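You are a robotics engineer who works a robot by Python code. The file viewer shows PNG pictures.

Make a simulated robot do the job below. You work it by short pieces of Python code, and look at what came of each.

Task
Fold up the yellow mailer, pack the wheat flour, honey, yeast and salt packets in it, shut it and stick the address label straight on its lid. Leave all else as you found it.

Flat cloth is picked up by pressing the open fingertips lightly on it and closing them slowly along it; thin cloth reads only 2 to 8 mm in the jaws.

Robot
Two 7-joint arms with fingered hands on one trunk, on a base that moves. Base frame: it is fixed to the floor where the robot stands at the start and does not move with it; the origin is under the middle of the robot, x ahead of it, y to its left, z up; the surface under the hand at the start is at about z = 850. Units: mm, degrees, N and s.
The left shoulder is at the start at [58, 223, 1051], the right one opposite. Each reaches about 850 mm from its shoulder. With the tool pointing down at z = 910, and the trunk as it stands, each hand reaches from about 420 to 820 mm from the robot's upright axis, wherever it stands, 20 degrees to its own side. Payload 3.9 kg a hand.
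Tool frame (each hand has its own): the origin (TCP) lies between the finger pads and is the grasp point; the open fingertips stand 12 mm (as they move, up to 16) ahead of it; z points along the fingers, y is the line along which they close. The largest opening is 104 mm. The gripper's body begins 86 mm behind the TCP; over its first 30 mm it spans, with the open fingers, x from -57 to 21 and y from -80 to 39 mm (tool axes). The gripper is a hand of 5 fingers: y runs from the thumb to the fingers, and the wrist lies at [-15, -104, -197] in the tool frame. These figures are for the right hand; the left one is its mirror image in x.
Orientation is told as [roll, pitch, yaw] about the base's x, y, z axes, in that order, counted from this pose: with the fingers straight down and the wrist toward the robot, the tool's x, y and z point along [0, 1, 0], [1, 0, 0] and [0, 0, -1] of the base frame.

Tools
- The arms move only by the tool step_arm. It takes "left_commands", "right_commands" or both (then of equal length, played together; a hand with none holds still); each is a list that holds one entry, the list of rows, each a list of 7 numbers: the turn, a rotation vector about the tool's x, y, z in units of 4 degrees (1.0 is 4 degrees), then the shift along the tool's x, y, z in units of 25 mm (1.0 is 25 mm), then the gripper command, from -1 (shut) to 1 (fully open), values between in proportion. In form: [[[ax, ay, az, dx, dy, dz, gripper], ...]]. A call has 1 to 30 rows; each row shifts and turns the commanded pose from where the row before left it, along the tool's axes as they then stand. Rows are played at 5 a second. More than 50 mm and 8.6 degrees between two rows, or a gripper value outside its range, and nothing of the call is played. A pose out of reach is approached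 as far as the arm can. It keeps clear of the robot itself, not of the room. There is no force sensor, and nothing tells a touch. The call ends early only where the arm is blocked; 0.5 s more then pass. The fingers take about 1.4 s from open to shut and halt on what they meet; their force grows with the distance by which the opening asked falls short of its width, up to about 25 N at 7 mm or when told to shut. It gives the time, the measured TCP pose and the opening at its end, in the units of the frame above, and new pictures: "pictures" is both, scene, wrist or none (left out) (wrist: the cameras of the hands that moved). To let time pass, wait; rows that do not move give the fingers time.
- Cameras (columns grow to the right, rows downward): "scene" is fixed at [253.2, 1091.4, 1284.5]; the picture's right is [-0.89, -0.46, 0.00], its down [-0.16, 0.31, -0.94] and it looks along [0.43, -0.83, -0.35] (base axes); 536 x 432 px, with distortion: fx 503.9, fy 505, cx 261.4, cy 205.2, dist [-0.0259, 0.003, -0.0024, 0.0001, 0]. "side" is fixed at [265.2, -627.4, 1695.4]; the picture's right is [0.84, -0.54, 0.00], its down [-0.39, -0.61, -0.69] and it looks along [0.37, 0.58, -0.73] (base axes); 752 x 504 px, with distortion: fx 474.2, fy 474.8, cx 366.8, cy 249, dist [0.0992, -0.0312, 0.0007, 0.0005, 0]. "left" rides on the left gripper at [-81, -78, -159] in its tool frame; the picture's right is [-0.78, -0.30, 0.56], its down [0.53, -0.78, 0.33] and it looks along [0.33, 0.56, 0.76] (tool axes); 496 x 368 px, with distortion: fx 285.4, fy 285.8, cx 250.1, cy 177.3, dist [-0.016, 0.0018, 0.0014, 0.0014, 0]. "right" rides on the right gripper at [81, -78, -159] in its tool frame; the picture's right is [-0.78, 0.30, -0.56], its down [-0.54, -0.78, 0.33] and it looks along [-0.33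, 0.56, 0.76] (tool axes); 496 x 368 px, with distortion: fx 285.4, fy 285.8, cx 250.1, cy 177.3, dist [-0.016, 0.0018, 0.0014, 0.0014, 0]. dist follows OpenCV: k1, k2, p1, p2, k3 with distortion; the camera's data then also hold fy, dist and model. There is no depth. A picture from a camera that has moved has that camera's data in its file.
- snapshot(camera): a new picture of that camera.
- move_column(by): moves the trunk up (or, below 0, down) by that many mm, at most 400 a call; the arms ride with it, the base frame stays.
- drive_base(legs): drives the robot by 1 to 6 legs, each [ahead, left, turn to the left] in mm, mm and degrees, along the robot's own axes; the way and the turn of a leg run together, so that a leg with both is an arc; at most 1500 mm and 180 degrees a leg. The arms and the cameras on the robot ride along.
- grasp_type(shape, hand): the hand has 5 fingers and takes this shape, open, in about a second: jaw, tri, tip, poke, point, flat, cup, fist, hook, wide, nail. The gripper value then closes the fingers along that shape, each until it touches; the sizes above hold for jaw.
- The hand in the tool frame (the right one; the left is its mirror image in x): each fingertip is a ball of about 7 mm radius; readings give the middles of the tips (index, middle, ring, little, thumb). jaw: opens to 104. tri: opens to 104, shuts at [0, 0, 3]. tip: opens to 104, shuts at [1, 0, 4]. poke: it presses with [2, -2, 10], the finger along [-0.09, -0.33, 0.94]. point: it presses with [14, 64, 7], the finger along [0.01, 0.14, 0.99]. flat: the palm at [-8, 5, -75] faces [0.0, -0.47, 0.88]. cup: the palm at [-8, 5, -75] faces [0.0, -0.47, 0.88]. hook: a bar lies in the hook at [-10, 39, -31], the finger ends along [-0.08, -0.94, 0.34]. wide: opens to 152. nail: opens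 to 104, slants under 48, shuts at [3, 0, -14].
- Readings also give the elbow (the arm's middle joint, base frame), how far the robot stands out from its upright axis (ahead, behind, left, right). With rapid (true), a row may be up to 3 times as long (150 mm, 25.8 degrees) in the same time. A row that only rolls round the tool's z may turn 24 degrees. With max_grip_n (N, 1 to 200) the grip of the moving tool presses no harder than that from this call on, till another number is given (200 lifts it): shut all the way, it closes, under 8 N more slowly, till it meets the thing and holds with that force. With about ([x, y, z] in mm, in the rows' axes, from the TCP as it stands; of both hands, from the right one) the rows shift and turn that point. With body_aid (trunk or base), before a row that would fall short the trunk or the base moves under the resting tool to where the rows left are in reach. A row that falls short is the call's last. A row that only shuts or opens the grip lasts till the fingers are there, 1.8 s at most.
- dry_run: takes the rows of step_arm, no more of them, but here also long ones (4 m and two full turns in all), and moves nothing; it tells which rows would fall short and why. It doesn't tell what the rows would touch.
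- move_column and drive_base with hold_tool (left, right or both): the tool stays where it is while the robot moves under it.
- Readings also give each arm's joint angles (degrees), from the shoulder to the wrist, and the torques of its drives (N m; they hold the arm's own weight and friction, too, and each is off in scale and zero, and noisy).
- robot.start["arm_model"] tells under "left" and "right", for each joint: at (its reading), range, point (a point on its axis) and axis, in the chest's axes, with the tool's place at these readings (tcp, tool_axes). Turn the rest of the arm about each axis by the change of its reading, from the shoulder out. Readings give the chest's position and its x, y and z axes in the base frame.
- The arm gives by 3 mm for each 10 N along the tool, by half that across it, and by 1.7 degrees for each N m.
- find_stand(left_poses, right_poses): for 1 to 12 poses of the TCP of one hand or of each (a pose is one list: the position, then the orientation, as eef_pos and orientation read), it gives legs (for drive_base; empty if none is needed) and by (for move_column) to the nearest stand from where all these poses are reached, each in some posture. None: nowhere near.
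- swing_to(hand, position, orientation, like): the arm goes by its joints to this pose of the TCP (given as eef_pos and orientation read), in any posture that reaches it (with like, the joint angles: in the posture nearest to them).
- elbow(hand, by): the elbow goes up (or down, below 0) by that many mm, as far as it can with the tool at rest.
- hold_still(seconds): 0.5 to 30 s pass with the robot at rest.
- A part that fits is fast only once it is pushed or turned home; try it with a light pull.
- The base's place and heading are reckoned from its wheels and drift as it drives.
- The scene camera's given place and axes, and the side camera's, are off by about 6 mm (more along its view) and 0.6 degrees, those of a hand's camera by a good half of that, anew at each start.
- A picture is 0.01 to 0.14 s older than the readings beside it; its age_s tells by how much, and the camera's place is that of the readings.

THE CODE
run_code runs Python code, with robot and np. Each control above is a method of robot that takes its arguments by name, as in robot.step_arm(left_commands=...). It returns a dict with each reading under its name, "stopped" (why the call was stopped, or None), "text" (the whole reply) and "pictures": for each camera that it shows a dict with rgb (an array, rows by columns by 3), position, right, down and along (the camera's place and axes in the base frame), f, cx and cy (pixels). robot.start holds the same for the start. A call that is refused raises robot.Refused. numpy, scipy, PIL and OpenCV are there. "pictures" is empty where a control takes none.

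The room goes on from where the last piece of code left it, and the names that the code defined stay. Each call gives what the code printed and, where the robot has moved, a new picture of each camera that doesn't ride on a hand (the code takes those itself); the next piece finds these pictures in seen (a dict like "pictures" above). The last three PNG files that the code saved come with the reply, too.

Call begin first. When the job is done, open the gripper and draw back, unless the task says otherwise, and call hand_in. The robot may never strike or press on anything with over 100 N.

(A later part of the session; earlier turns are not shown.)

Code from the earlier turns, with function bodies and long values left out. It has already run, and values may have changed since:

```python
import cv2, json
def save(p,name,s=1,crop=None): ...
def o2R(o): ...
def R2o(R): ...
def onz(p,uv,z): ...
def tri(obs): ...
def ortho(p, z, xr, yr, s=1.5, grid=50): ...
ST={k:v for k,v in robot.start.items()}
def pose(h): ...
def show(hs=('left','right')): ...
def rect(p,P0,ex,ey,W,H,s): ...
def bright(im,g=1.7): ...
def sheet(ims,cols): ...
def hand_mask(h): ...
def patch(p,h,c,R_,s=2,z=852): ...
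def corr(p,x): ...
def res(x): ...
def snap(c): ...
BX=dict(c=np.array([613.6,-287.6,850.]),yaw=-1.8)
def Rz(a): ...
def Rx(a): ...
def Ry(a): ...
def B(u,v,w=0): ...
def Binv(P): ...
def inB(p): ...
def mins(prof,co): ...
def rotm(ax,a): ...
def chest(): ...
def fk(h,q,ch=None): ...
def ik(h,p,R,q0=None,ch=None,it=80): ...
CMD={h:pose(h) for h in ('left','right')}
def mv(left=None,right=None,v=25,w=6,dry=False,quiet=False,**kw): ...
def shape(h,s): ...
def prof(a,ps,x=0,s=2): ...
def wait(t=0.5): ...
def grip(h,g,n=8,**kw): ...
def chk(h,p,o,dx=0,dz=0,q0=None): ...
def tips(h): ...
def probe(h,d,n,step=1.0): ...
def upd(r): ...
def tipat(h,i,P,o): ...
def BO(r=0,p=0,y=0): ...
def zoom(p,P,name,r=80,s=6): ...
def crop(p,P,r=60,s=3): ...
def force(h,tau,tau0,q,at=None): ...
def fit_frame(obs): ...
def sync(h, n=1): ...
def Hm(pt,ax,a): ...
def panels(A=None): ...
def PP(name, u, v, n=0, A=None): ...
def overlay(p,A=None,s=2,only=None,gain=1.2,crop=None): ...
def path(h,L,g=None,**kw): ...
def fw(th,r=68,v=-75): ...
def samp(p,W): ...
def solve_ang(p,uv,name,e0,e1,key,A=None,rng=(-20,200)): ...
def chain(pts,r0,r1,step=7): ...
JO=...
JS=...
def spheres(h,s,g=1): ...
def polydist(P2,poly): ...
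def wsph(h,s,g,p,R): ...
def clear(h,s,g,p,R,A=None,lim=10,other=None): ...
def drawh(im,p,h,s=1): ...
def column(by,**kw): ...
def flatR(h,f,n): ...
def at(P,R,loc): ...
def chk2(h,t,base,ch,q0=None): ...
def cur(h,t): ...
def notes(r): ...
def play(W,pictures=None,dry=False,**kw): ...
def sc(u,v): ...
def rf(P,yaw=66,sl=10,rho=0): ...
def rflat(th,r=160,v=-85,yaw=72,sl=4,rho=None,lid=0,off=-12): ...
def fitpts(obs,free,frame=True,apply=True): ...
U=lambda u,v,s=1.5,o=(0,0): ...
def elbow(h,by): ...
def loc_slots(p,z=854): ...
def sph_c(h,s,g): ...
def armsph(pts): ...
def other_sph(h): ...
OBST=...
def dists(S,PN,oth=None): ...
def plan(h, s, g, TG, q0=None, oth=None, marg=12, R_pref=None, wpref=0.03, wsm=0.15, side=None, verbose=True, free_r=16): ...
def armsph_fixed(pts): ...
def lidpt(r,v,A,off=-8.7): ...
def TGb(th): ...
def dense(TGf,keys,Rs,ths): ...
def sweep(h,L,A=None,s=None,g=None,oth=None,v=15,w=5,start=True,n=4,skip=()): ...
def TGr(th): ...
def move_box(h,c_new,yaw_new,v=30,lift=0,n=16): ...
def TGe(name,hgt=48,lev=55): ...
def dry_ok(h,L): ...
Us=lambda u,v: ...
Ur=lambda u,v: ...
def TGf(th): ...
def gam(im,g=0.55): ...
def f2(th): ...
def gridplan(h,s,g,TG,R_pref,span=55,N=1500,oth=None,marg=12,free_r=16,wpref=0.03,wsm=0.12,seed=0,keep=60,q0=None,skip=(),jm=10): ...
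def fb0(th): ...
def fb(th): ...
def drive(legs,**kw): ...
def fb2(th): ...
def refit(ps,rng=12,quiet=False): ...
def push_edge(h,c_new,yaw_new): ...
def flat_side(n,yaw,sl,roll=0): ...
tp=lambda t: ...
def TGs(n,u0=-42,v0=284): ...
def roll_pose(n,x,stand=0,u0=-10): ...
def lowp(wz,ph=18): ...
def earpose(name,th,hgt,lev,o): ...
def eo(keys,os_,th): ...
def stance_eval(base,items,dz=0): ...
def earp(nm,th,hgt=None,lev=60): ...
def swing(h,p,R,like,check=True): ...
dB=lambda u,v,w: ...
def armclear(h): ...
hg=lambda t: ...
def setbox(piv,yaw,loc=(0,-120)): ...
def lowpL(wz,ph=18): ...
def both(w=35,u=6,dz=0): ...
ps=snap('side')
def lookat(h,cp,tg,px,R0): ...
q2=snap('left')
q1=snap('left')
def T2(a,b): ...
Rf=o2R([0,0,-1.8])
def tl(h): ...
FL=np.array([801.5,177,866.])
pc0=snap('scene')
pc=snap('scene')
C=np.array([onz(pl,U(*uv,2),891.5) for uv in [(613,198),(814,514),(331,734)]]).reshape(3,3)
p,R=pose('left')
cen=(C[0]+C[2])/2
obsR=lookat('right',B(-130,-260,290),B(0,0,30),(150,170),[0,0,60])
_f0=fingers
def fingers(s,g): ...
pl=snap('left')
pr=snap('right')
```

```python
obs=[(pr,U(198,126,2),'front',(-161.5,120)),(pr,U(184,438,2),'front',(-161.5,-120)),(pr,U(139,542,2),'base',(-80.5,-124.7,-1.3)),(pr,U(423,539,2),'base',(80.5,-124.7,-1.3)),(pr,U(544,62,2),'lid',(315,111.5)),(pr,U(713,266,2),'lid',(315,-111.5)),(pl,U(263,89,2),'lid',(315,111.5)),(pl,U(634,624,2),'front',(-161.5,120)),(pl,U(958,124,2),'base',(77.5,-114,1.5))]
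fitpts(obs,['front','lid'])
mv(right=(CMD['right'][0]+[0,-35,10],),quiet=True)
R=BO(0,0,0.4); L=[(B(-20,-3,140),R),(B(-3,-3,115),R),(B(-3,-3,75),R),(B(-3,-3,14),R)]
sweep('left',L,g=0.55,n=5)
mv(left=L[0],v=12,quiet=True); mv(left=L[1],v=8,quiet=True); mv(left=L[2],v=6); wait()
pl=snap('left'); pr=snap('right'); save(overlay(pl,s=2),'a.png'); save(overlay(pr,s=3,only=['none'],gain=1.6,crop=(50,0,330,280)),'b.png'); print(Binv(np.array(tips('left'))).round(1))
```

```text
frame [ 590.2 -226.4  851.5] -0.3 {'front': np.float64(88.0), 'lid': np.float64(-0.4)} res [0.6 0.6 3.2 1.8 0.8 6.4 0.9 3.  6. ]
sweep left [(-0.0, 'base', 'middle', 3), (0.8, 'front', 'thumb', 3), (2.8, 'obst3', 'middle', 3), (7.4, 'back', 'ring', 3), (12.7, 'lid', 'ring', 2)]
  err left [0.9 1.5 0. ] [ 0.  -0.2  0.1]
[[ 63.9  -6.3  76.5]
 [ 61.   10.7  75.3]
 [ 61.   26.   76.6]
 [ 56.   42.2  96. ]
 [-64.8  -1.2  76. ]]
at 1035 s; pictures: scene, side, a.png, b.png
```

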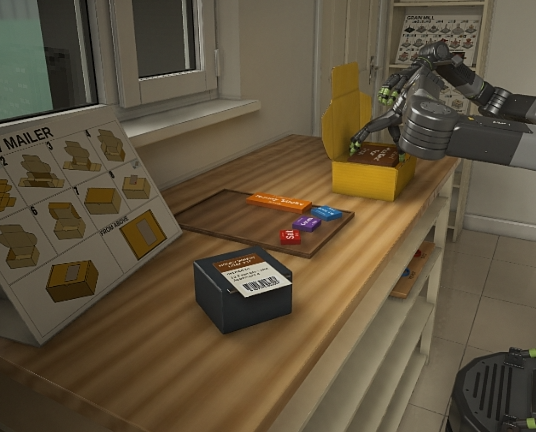

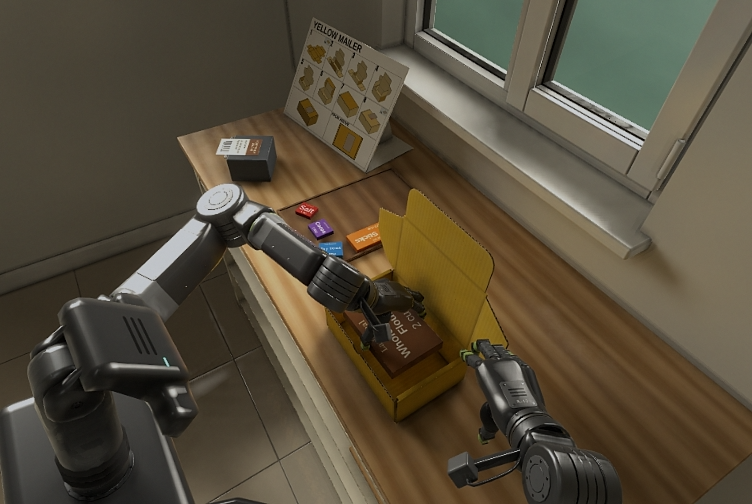

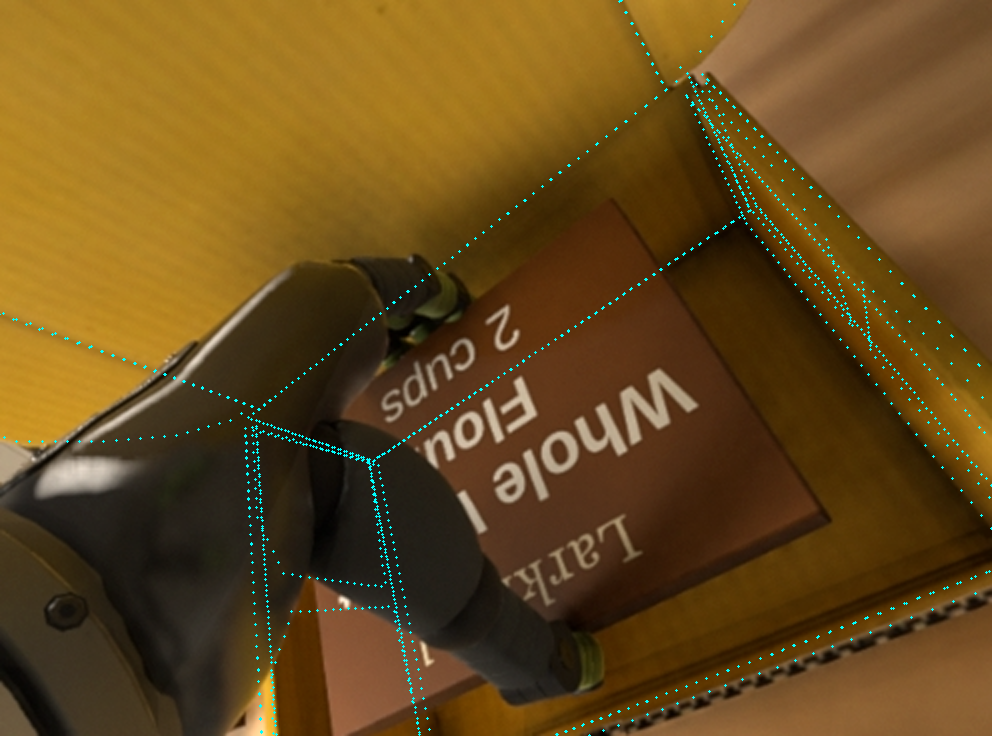

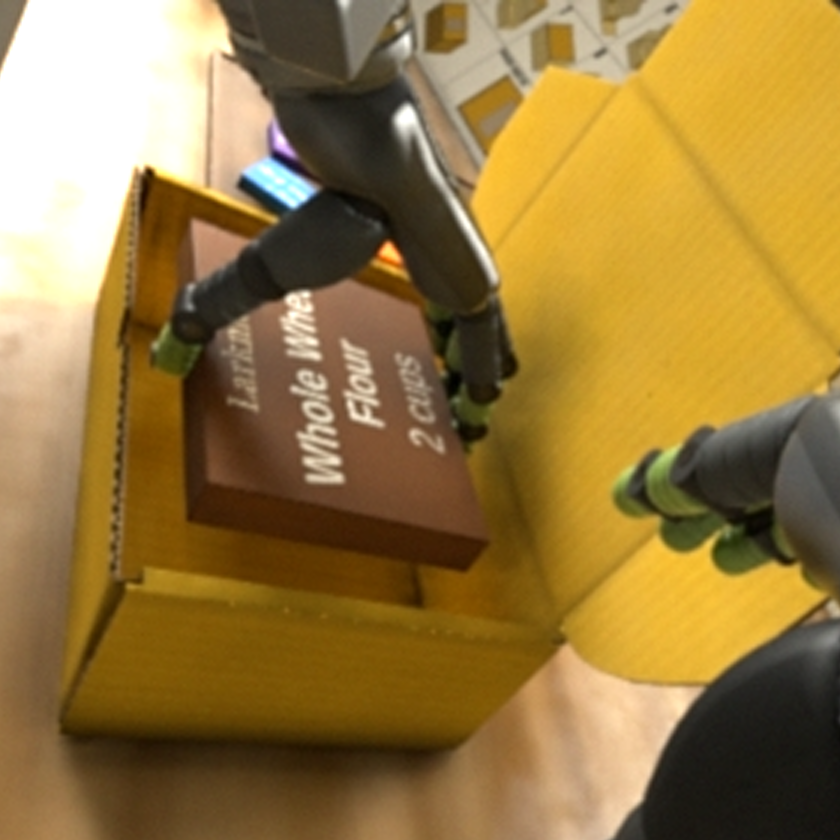

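```python
mv(left=(B(-3,-4,35),),v=7,quiet=True); mv(left=(B(-2.5,-4,13.5),),v=3); wait()
p0,R=CMD['left']
play({'left':[(B(-1,-4,13.5),R,0.63)]*5}); wait(); print(ST['left_width'],Binv(np.array(tips('left'))).round(1))
mv(left=(B(-1,-4,45),),v=4,quiet=True)
pr=snap('right'); save(overlay(pr,s=3,only=['none'],gain=1.6,crop=(50,0,330,280)),'b.png')
mv(left=(B(-2,-4,120),),v=10,quiet=True); mv(left=(B(-30,40,160),),v=15,quiet=True)
pl=snap('left'); save(overlay(pl,s=2),'a.png');pr=snap('right'); save(overlay(pr,s=3,gain=1.6,crop=(50,0,330,280)),'c.png')
```

```text
err left [ 0.5  0.6 -0.9] [ 0.  -0.1  0. ]
123.1 [[ 68.5  -9.5  16.6]
 [ 67.9   7.1  15.7]
 [ 67.9  23.9  18.5]
 [ 60.1  39.6  36.3]
 [-65.4  -4.8  15.5]]
at 1047 s; pictures: scene, side, b.png, a.png, c.png
```

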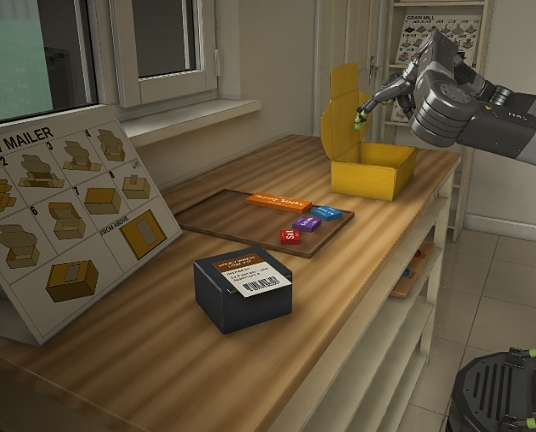

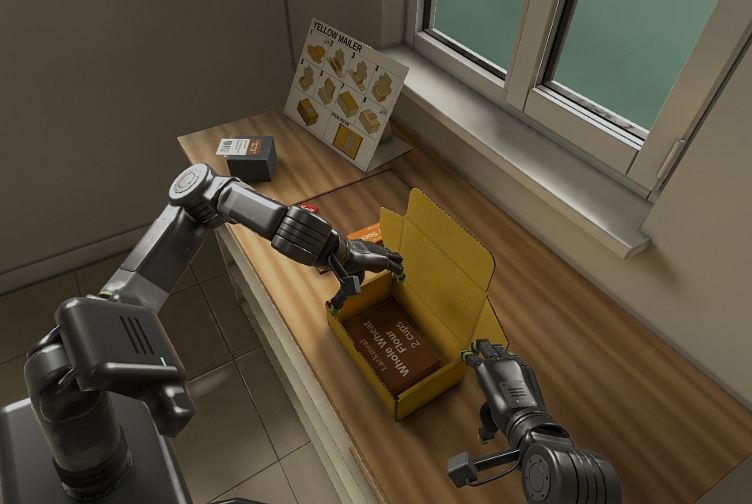

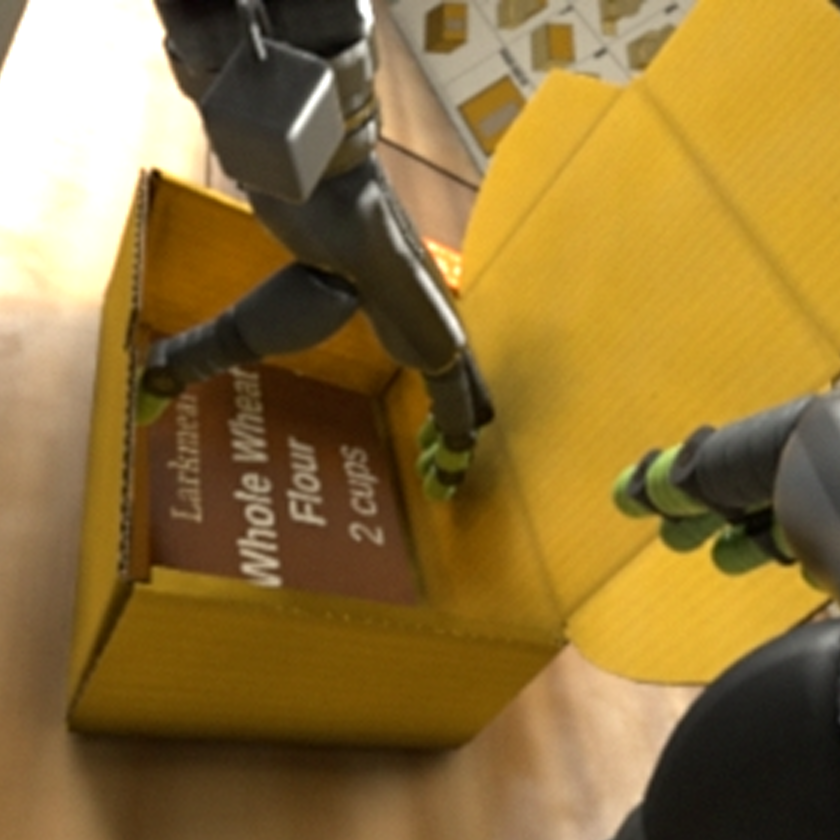

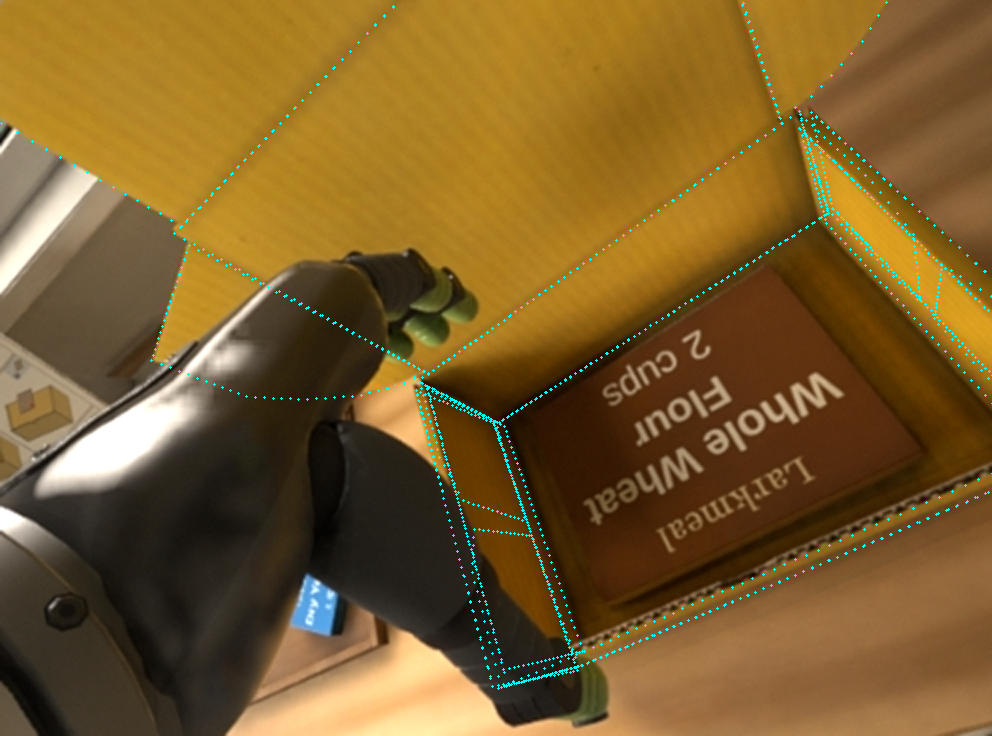

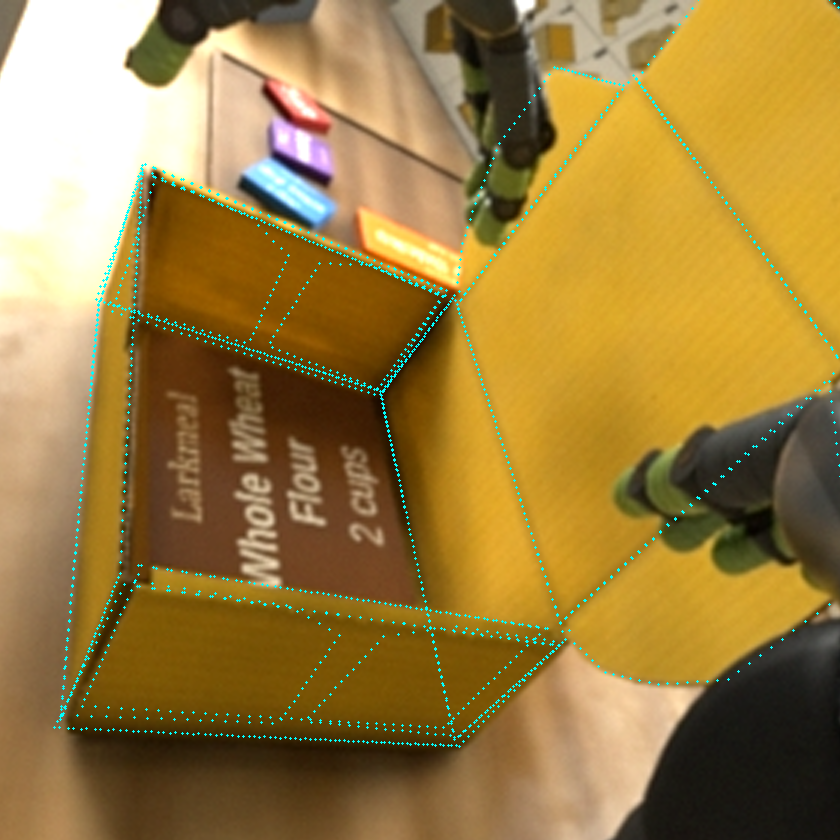

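```python
BX['c'][0]+=1.5
mv(left=([560,-60,1030],[0,0,-20]),right=([500,-560,1050],[0,-15,55]),v=20,quiet=True)
shape('left','jaw')
drive([[27,124,0]])
for h in CMD: CMD[h]=pose(h)
V3=lookat('left',np.array([640,-5,1060.]),(740,40,865),(340,150),[0,0,-30]); V4=lookat('left',np.array([620,170,1120.]),(680,90,865),(340,150),[0,0,-75])
for V in (V3,V4): print(V[0].round(),R2o(V[1]).round(),cur('left',V))
sweep('left',[V3,V4])
```

```text
left cmd err [ 1.1  1.  -0.8]
right cmd err [ 1.5  0.4 -1.9]
base [78.9, -157.8, -0.2]
[731. 103. 926.] [ 20.  10. -17.] l [731. 103. 926.] e0/0 m33 q[110.  39. -85.  79.  69. -82.  16.] elb[ 413.  253. 1069.] wr[ 648.   73. 1132.]
[726. 154. 958.] [  5.  11. -71.] l [726. 154. 958.] e0/0 m23 q[110.  38. -74.  48. 102. -92. -59.] elb[ 417.  247. 1071.] wr[ 701.  216. 1171.]
sweep left [(-0.4, 'obst0', 'index', 0), (38.5, 'wL', 'cam', 0), (53.1, 'obst3', 'index', 0), (95.6, 'lid', 'cam', 0)]
at 1052 s; pictures: scene, side
```

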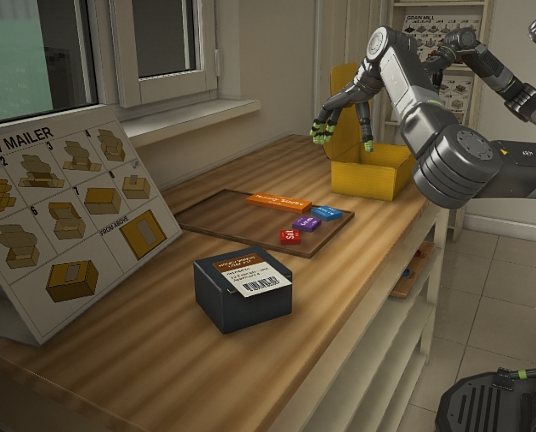

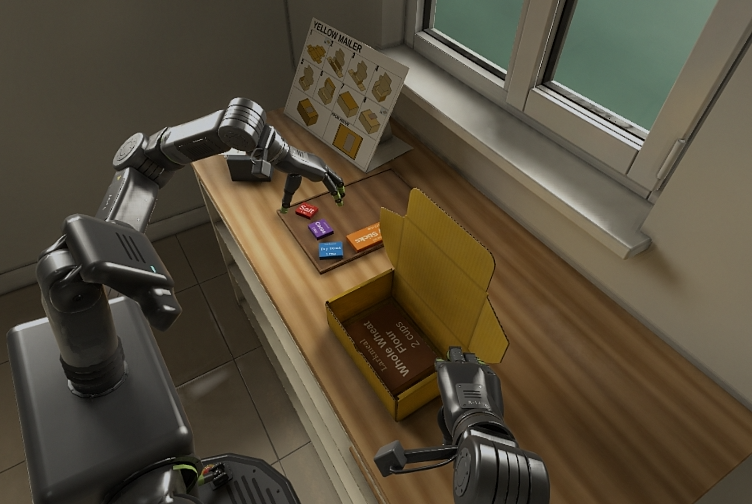

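```python
OBST[0][1][2]=872
mv(left=([620,140,1000],V3[1]),v=20,quiet=True); mv(left=V3,v=15); q3=snap('left'); mv(left=V4,v=15,w=5); q4=snap('left')
save(cv2.resize(bright(q3['rgb'],1.3),None,fx=2.5,fy=2.5,interpolation=cv2.INTER_CUBIC),'a.png'); save(cv2.resize(bright(q4['rgb'],1.3),None,fx=2.5,fy=2.5,interpolation=cv2.INTER_CUBIC),'b.png')
save(np.hstack([ortho(q3,869,(570,860),(0,200),3),ortho(q4,869,(570,860),(0,200),3)]),'c.png')
```

```text
err left [-0.9 -0.1  0.6] [ 0.  0. -0.]
  err left [ 0.4 -1.2 -0.9] [ 0.  -0.1 -0.2]
at 1059 s; pictures: scene, side, a.png, b.png, c.png
```

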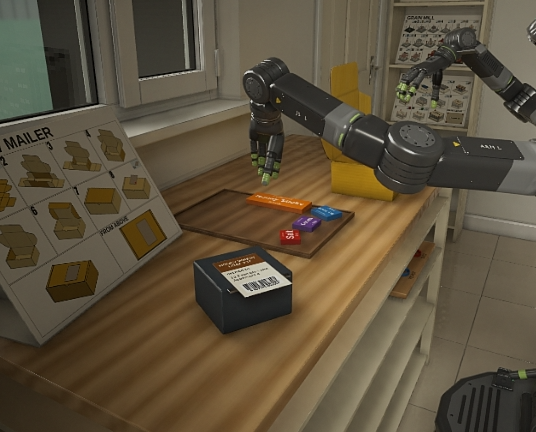

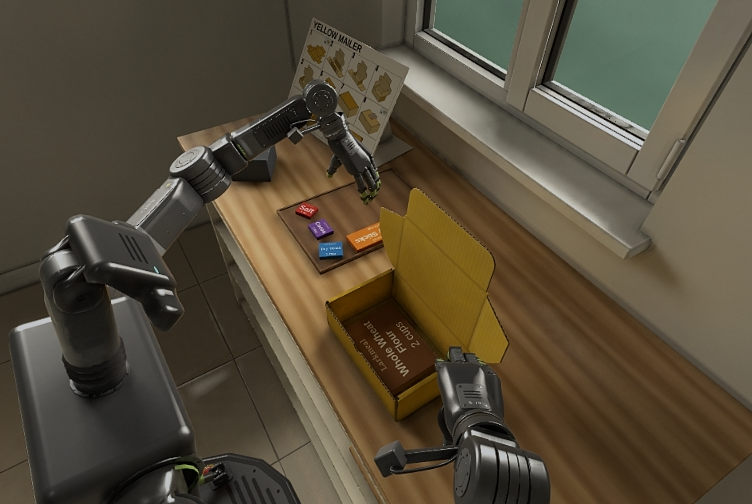

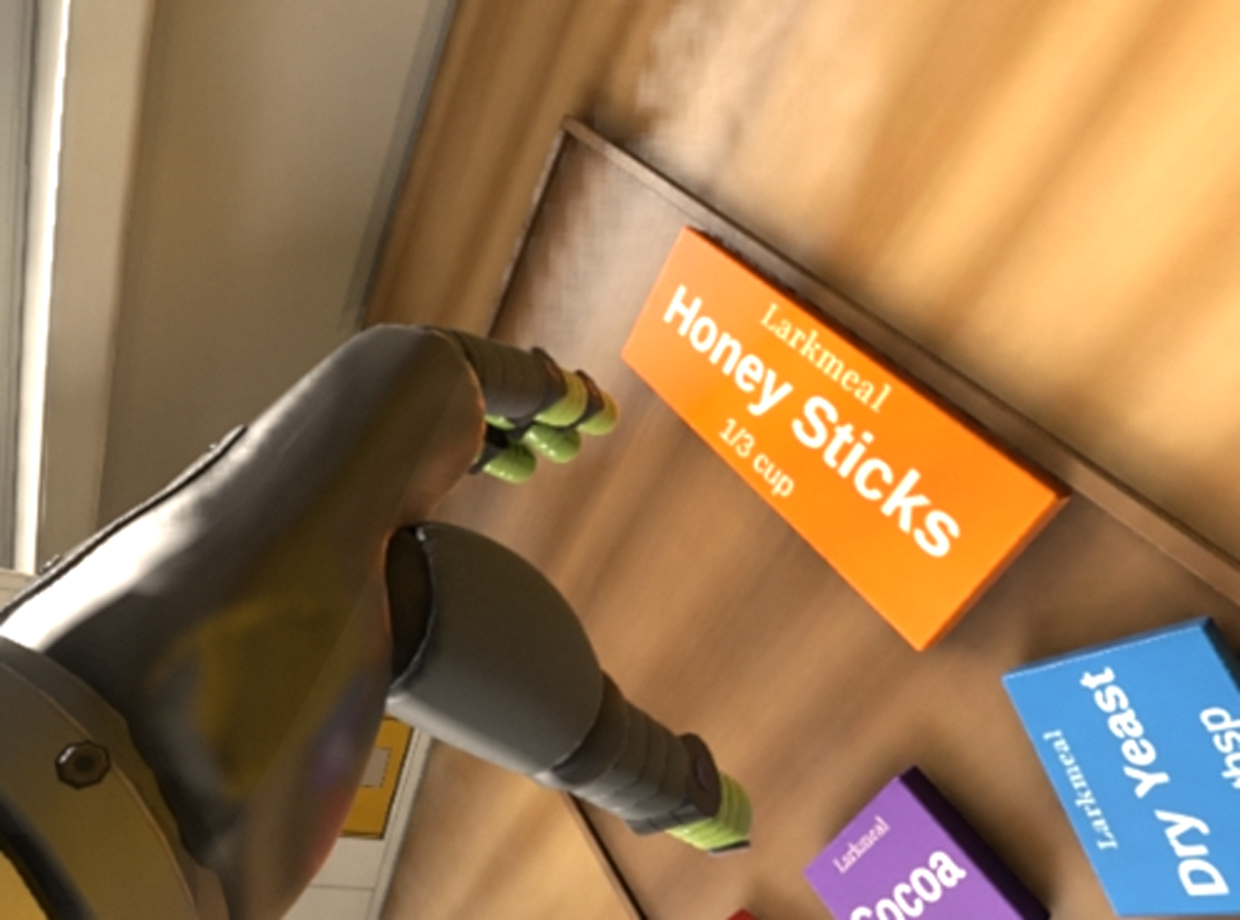

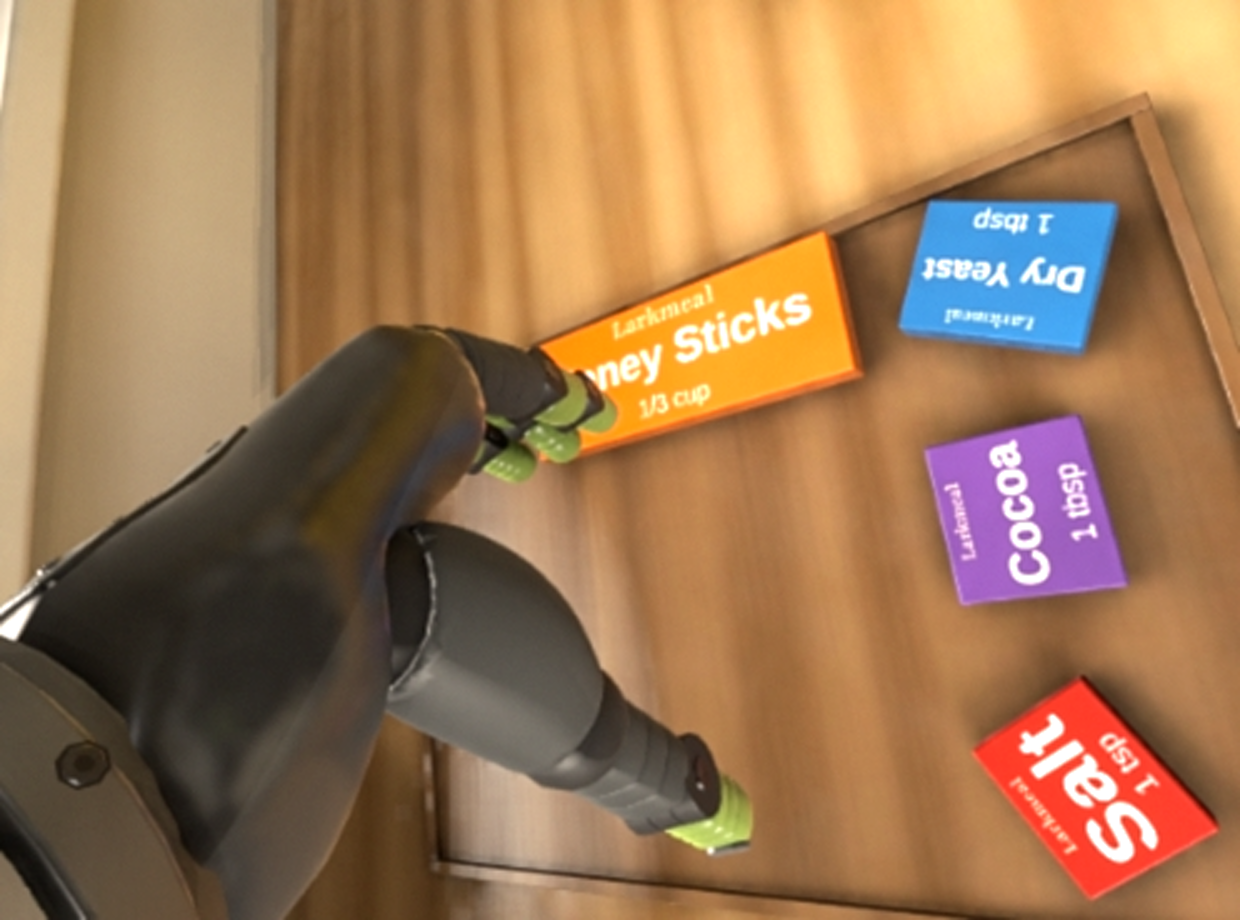

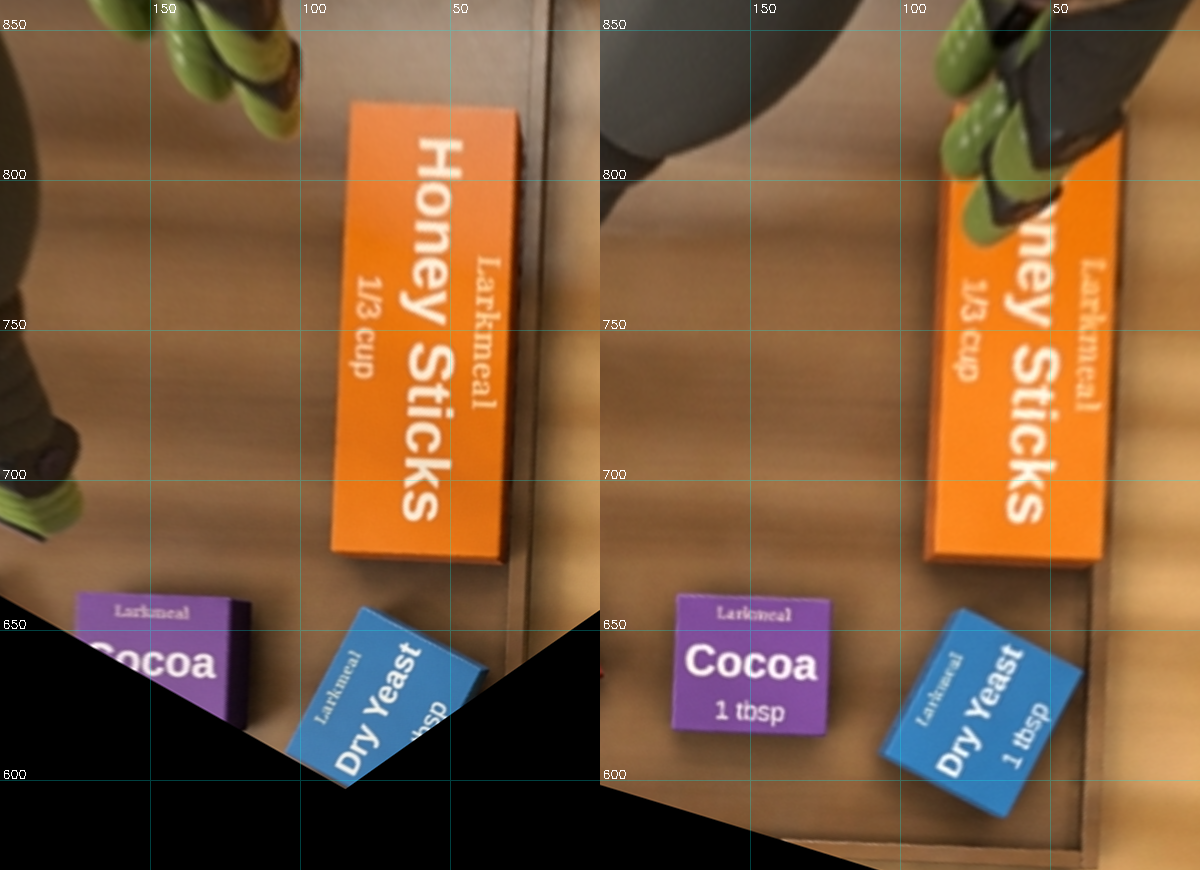

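```python
print(tri([(q3,U(568,116,2.5)),(q1,U(633,137,2.5))]), tri([(q4,U(1146,93,2.5)),(q2,U(1146,93,2.5))])[0] if False else '')
Rh=o2R([0,0,-92.3]); H=np.array([745,58,869.5])
print(cur('left',(H,Rh))); sweep('left',[(H+[0,0,60],Rh),(H,Rh)],g=0.45)
mv(left=(H+[0,0,60],Rh,0.45),v=15,w=5,quiet=True); mv(left=(H+[0,0,12],),v=10,quiet=True); mv(left=(H,),v=3); print(np.array(tips('left')).round(1))
grip('left',-1,8,max_grip_n=8); print(ST['left_width'],np.array(tips('left')).round(1))
mv(left=(H+[0,22,0.5],),v=4); wait()
pl=snap('left'); save(cv2.resize(bright(pl['rgb'],1.2),None,fx=2,fy=2,interpolation=cv2.INTER_CUBIC),'a.png')
```

```text
(array([931.87620041,  17.26988168, 854.6989035 ]), [array([0.4, 0.5]), array([-0.4, -0.2])]) 
l [745.  58. 870.] e0/0 m17 q[100.  21. -62.  26. 102. -98. -83.] elb[ 464.  160. 1023.] wr[ 764.  162. 1067.]
sweep left [(-12.0, 'obst0', 'thumb', 1), (6.8, 'obst3', 'middle', 1), (73.6, 'wL', 'index', 0)]
  err left [0.8 0.6 0.5] [ 0.   0.  -0.1]
[[737.7  14.  865.6]
 [754.6  13.5 865.9]
 [770.7  12.2 869.9]
 [786.6  10.  884. ]
 [747.5 104.8 867.1]]
57.2 [[735.9  19.4 866. ]
 [752.8  18.3 866.6]
 [769.2  21.3 869.1]
 [783.9  20.1 882.1]
 [745.2  89.9 867.1]]
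  err left [ 0.1 -1.4  1.7] [-0.4 -0.3 -0.2]
at 1069 s; pictures: scene, side, a.png
```

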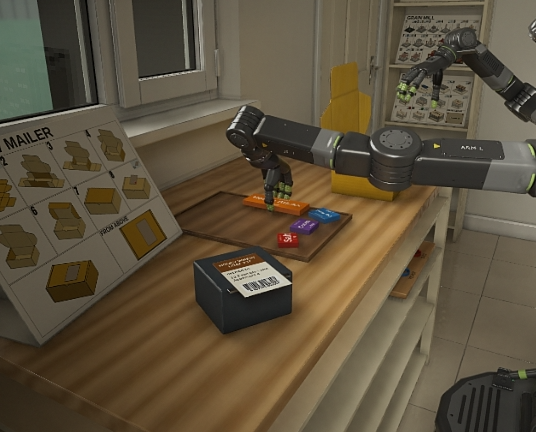

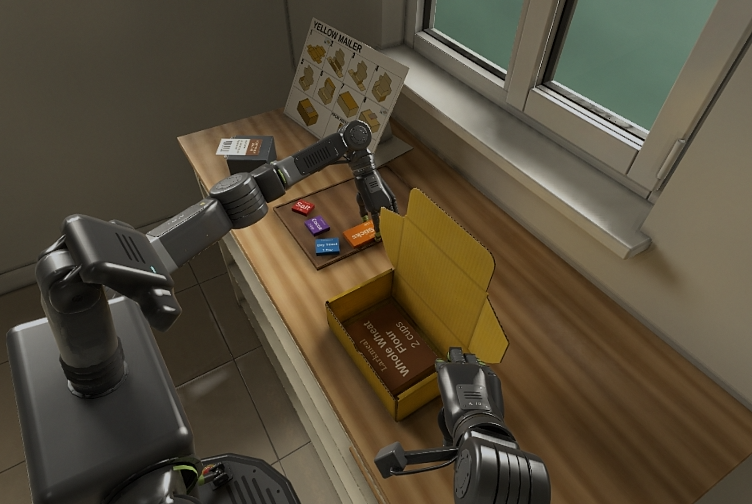

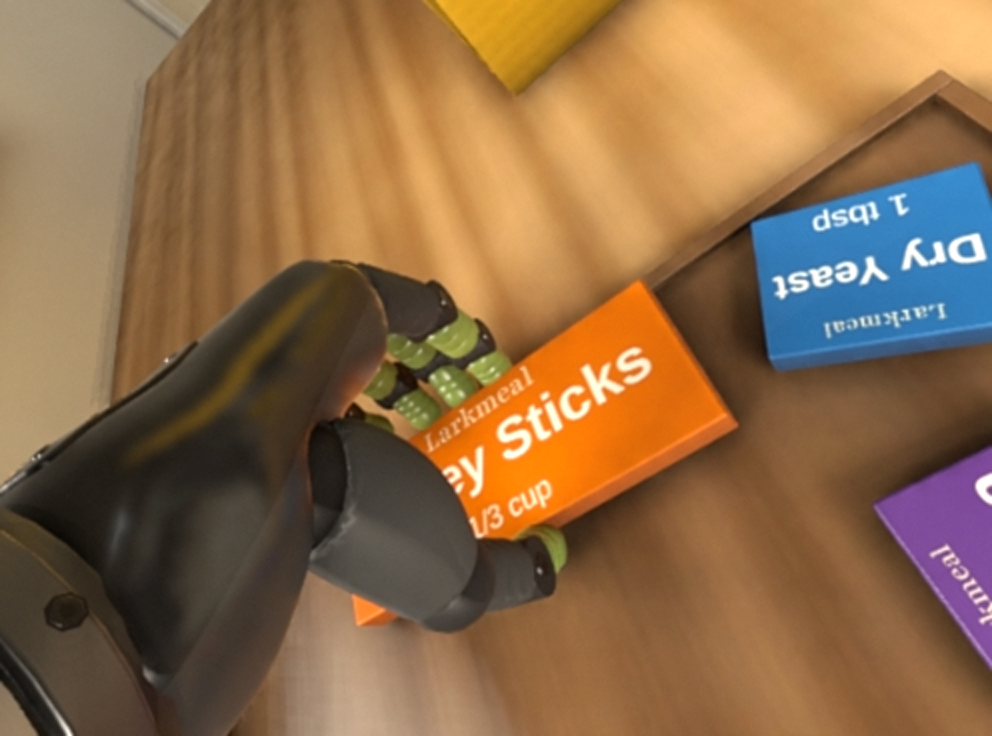

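```python
ps_ref=ps
mv(left=(H+[0,2,0.5],),v=3); wait()
ps2=snap('side'); pl=snap('left')
a=np.hstack([cv2.resize(bright(x['rgb'],1.4)[185:285,265:385],None,fx=5,fy=5,interpolation=cv2.INTER_CUBIC) for x in (ps_ref,ps2)]); save(a,'b.png')
save(np.hstack([ortho(q4,869,(560,800),(0,200),3),ortho(pl,869,(560,800),(0,200),3)]),'c.png')
```

```text
err left [-1.2  1.6  1.7] [-0.2  0.   0.1]
at 1071 s; pictures: scene, side, b.png, c.png
```

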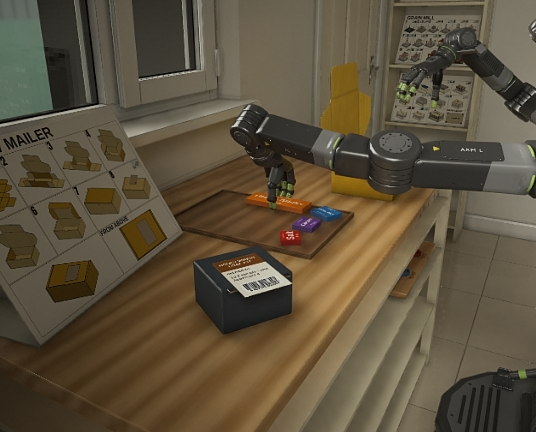

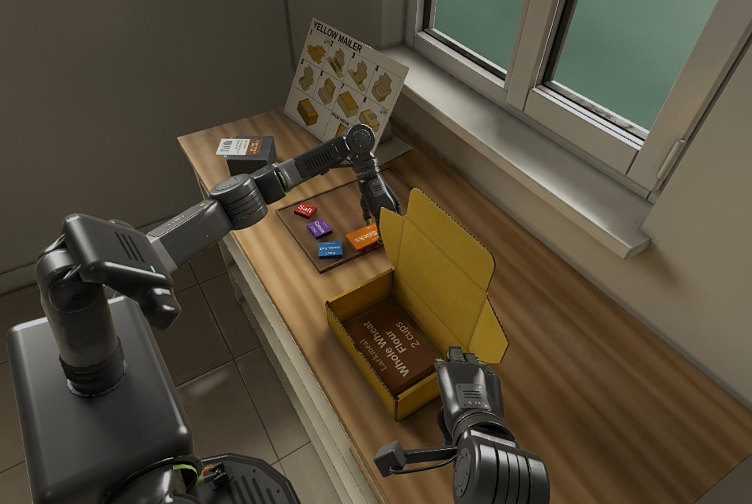

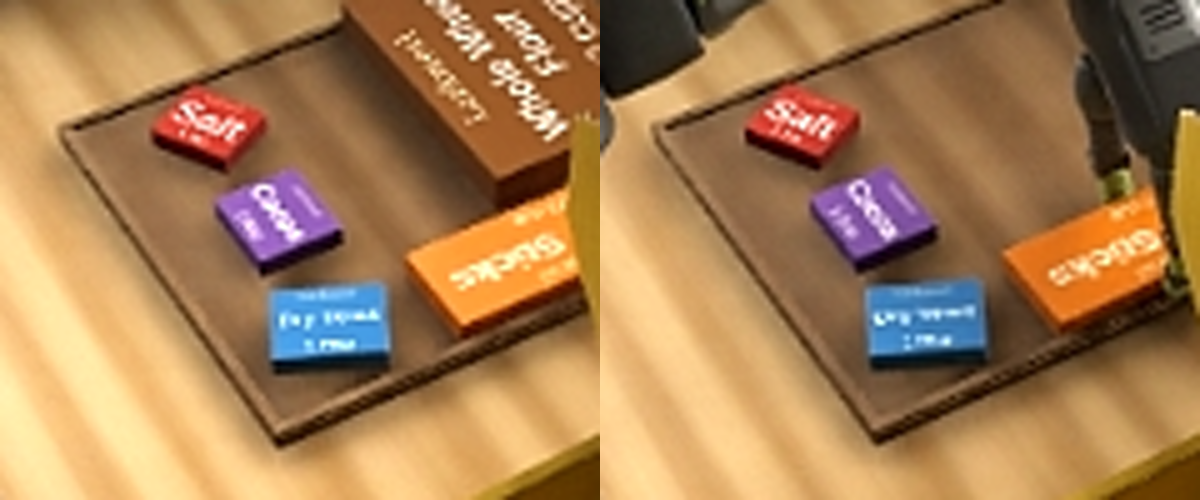

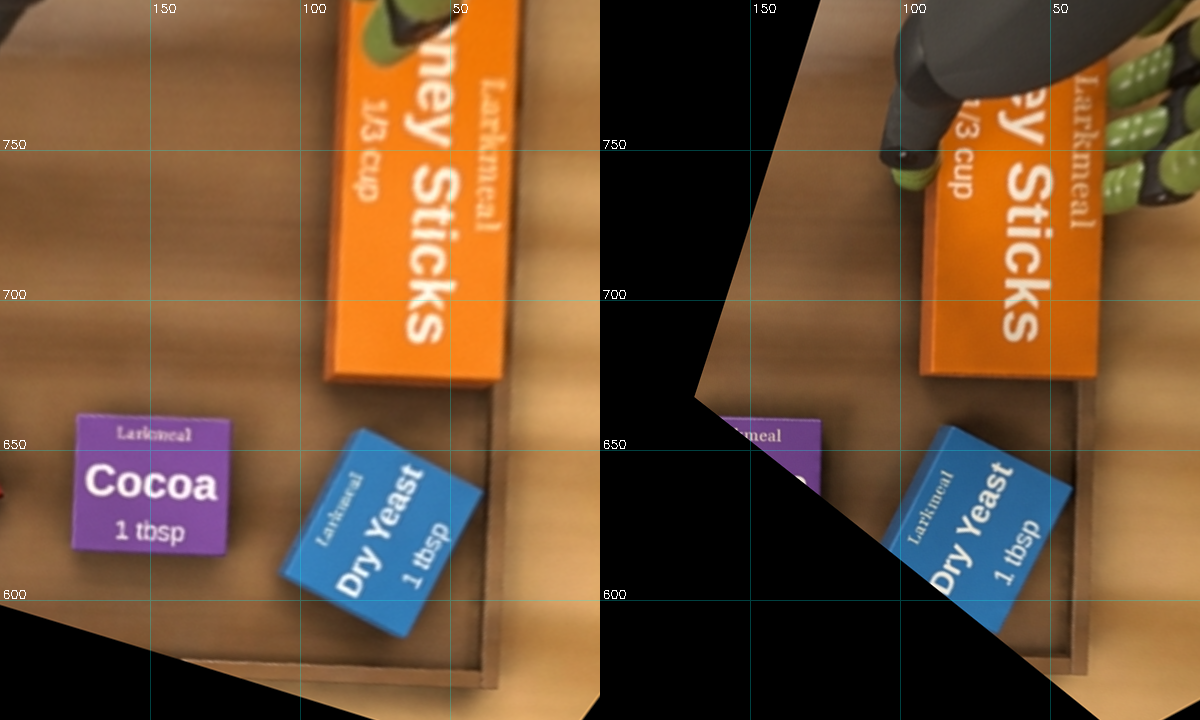

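```python
mv(left=(H+[0,-1,0.5],),v=1.5,quiet=True); mv(left=(H+[0,0,16],),v=3); wait(1); print(ST['left_width'])
pl=snap('left'); pc=snap('scene'); save(cv2.resize(bright(pl['rgb'],1.2),None,fx=2,fy=2,interpolation=cv2.INTER_CUBIC),'a.png'); save(cv2.resize(bright(pc['rgb'],1.5)[150:270,170:380],None,fx=5,fy=5,interpolation=cv2.INTER_CUBIC),'b.png')
```

```text
err left [-0.5  0.4  1.1] [-0.  -0.1  0.1]
52.9
at 1074 s; pictures: scene, side, a.png, b.png
```

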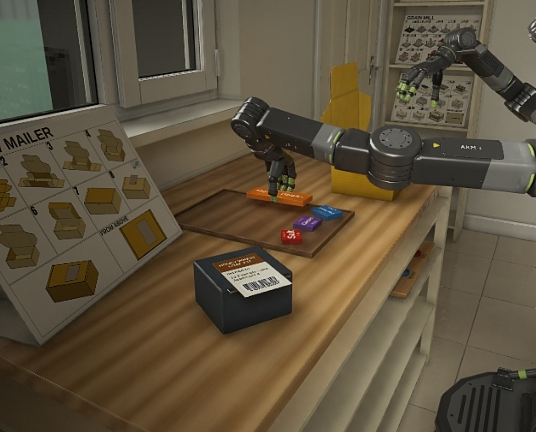

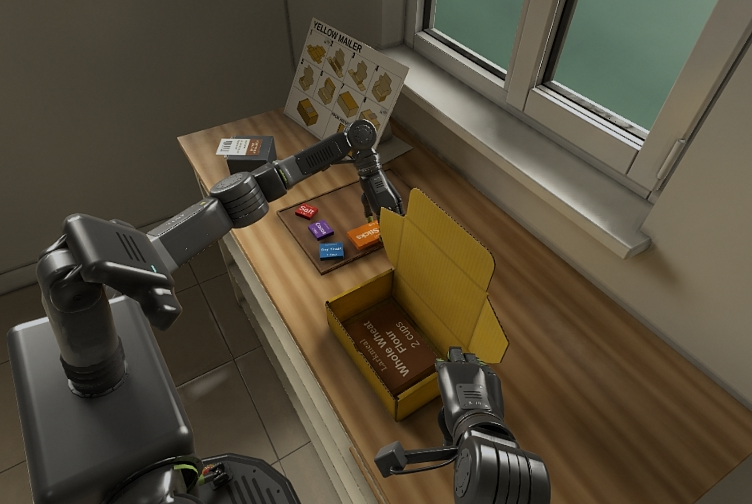

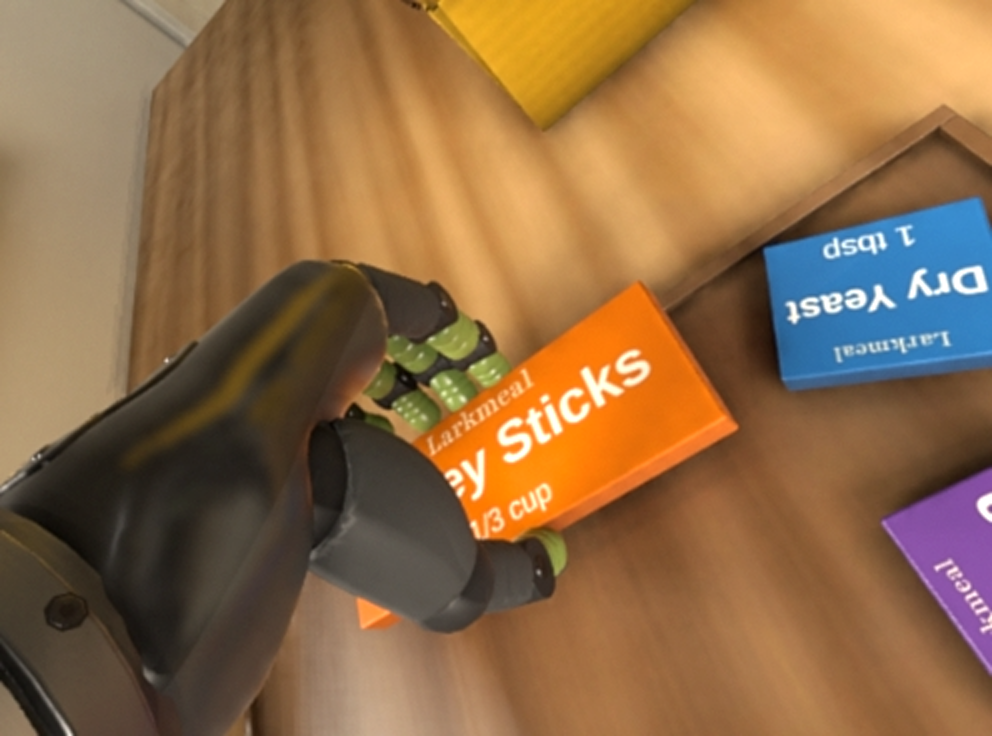

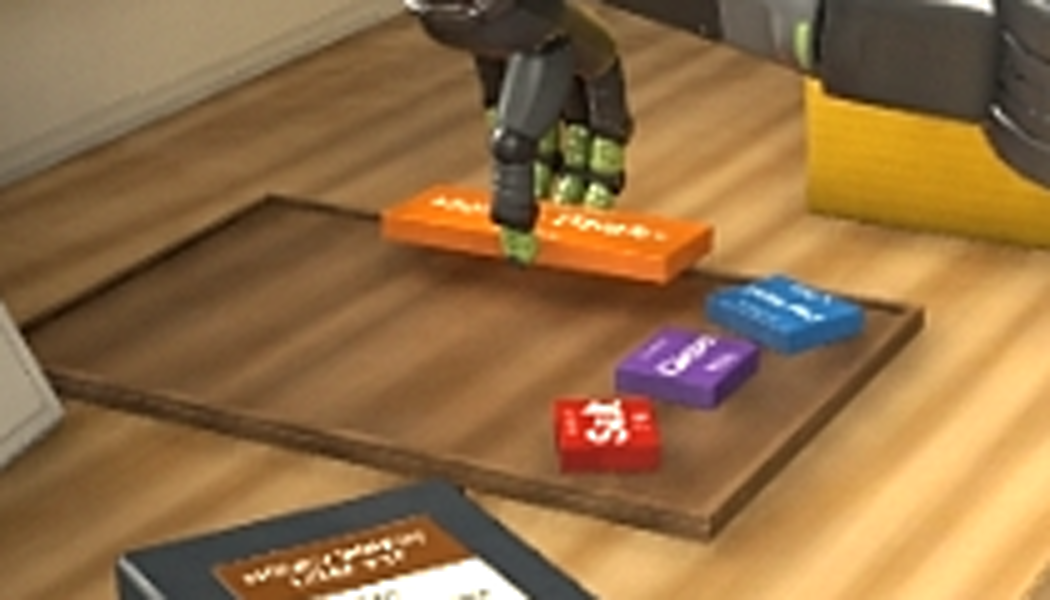

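```python
H2=np.array([750,130,869.5]); Rh2=o2R([0,0,-70])
mv(left=(H2+[0,0,16],Rh2),v=6,w=2,quiet=True); mv(left=(H2+[0,0,-0.5],),v=3); grip('left',0.35,4)
mv(left=(H2+[0,0,-3.5],),v=2); print(np.array(tips('left')).round(1))
grip('left',-1,8,max_grip_n=10); mv(left=(H2+[0,0,25],),v=4); wait(); print(ST['left_width'])
pl=snap('left'); save(cv2.resize(bright(pl['rgb'],1.2),None,fx=2,fy=2,interpolation=cv2.INTER_CUBIC),'a.png')
for w in (130,37): print(cur('left',(B(18,-3,w),BO(0,0,0))))
```

```text
err left [-1.2  2.4  1.5] [-0.2 -0.2 -0.1]
  err left [-0.5  0.2  3.6] [-0.4 -0.4 -0.1]
[[758.3  89.3 866.5]
 [774.1  94.8 865.8]
 [790.4  99.9 869.8]
 [803.  104.  881.6]
 [735.1 169.6 866.6]]
  err left [-0.4  0.   0.1] [-0.1  0.1 -0. ]
50.5
l [ 610. -229.  982.] e0/0 m28 q[127.   7. -92.  90.  78. -87.  83.] elb[ 448.   83. 1162.] wr[ 505. -214. 1179.]
l [ 610. -229.  888.] e0/0 m31 q[117.   8. -95.  95.  67. -84.  90.] elb[ 469.   87. 1103.] wr[ 505. -214. 1086.]
at 1086 s; pictures: scene, side, a.png
```

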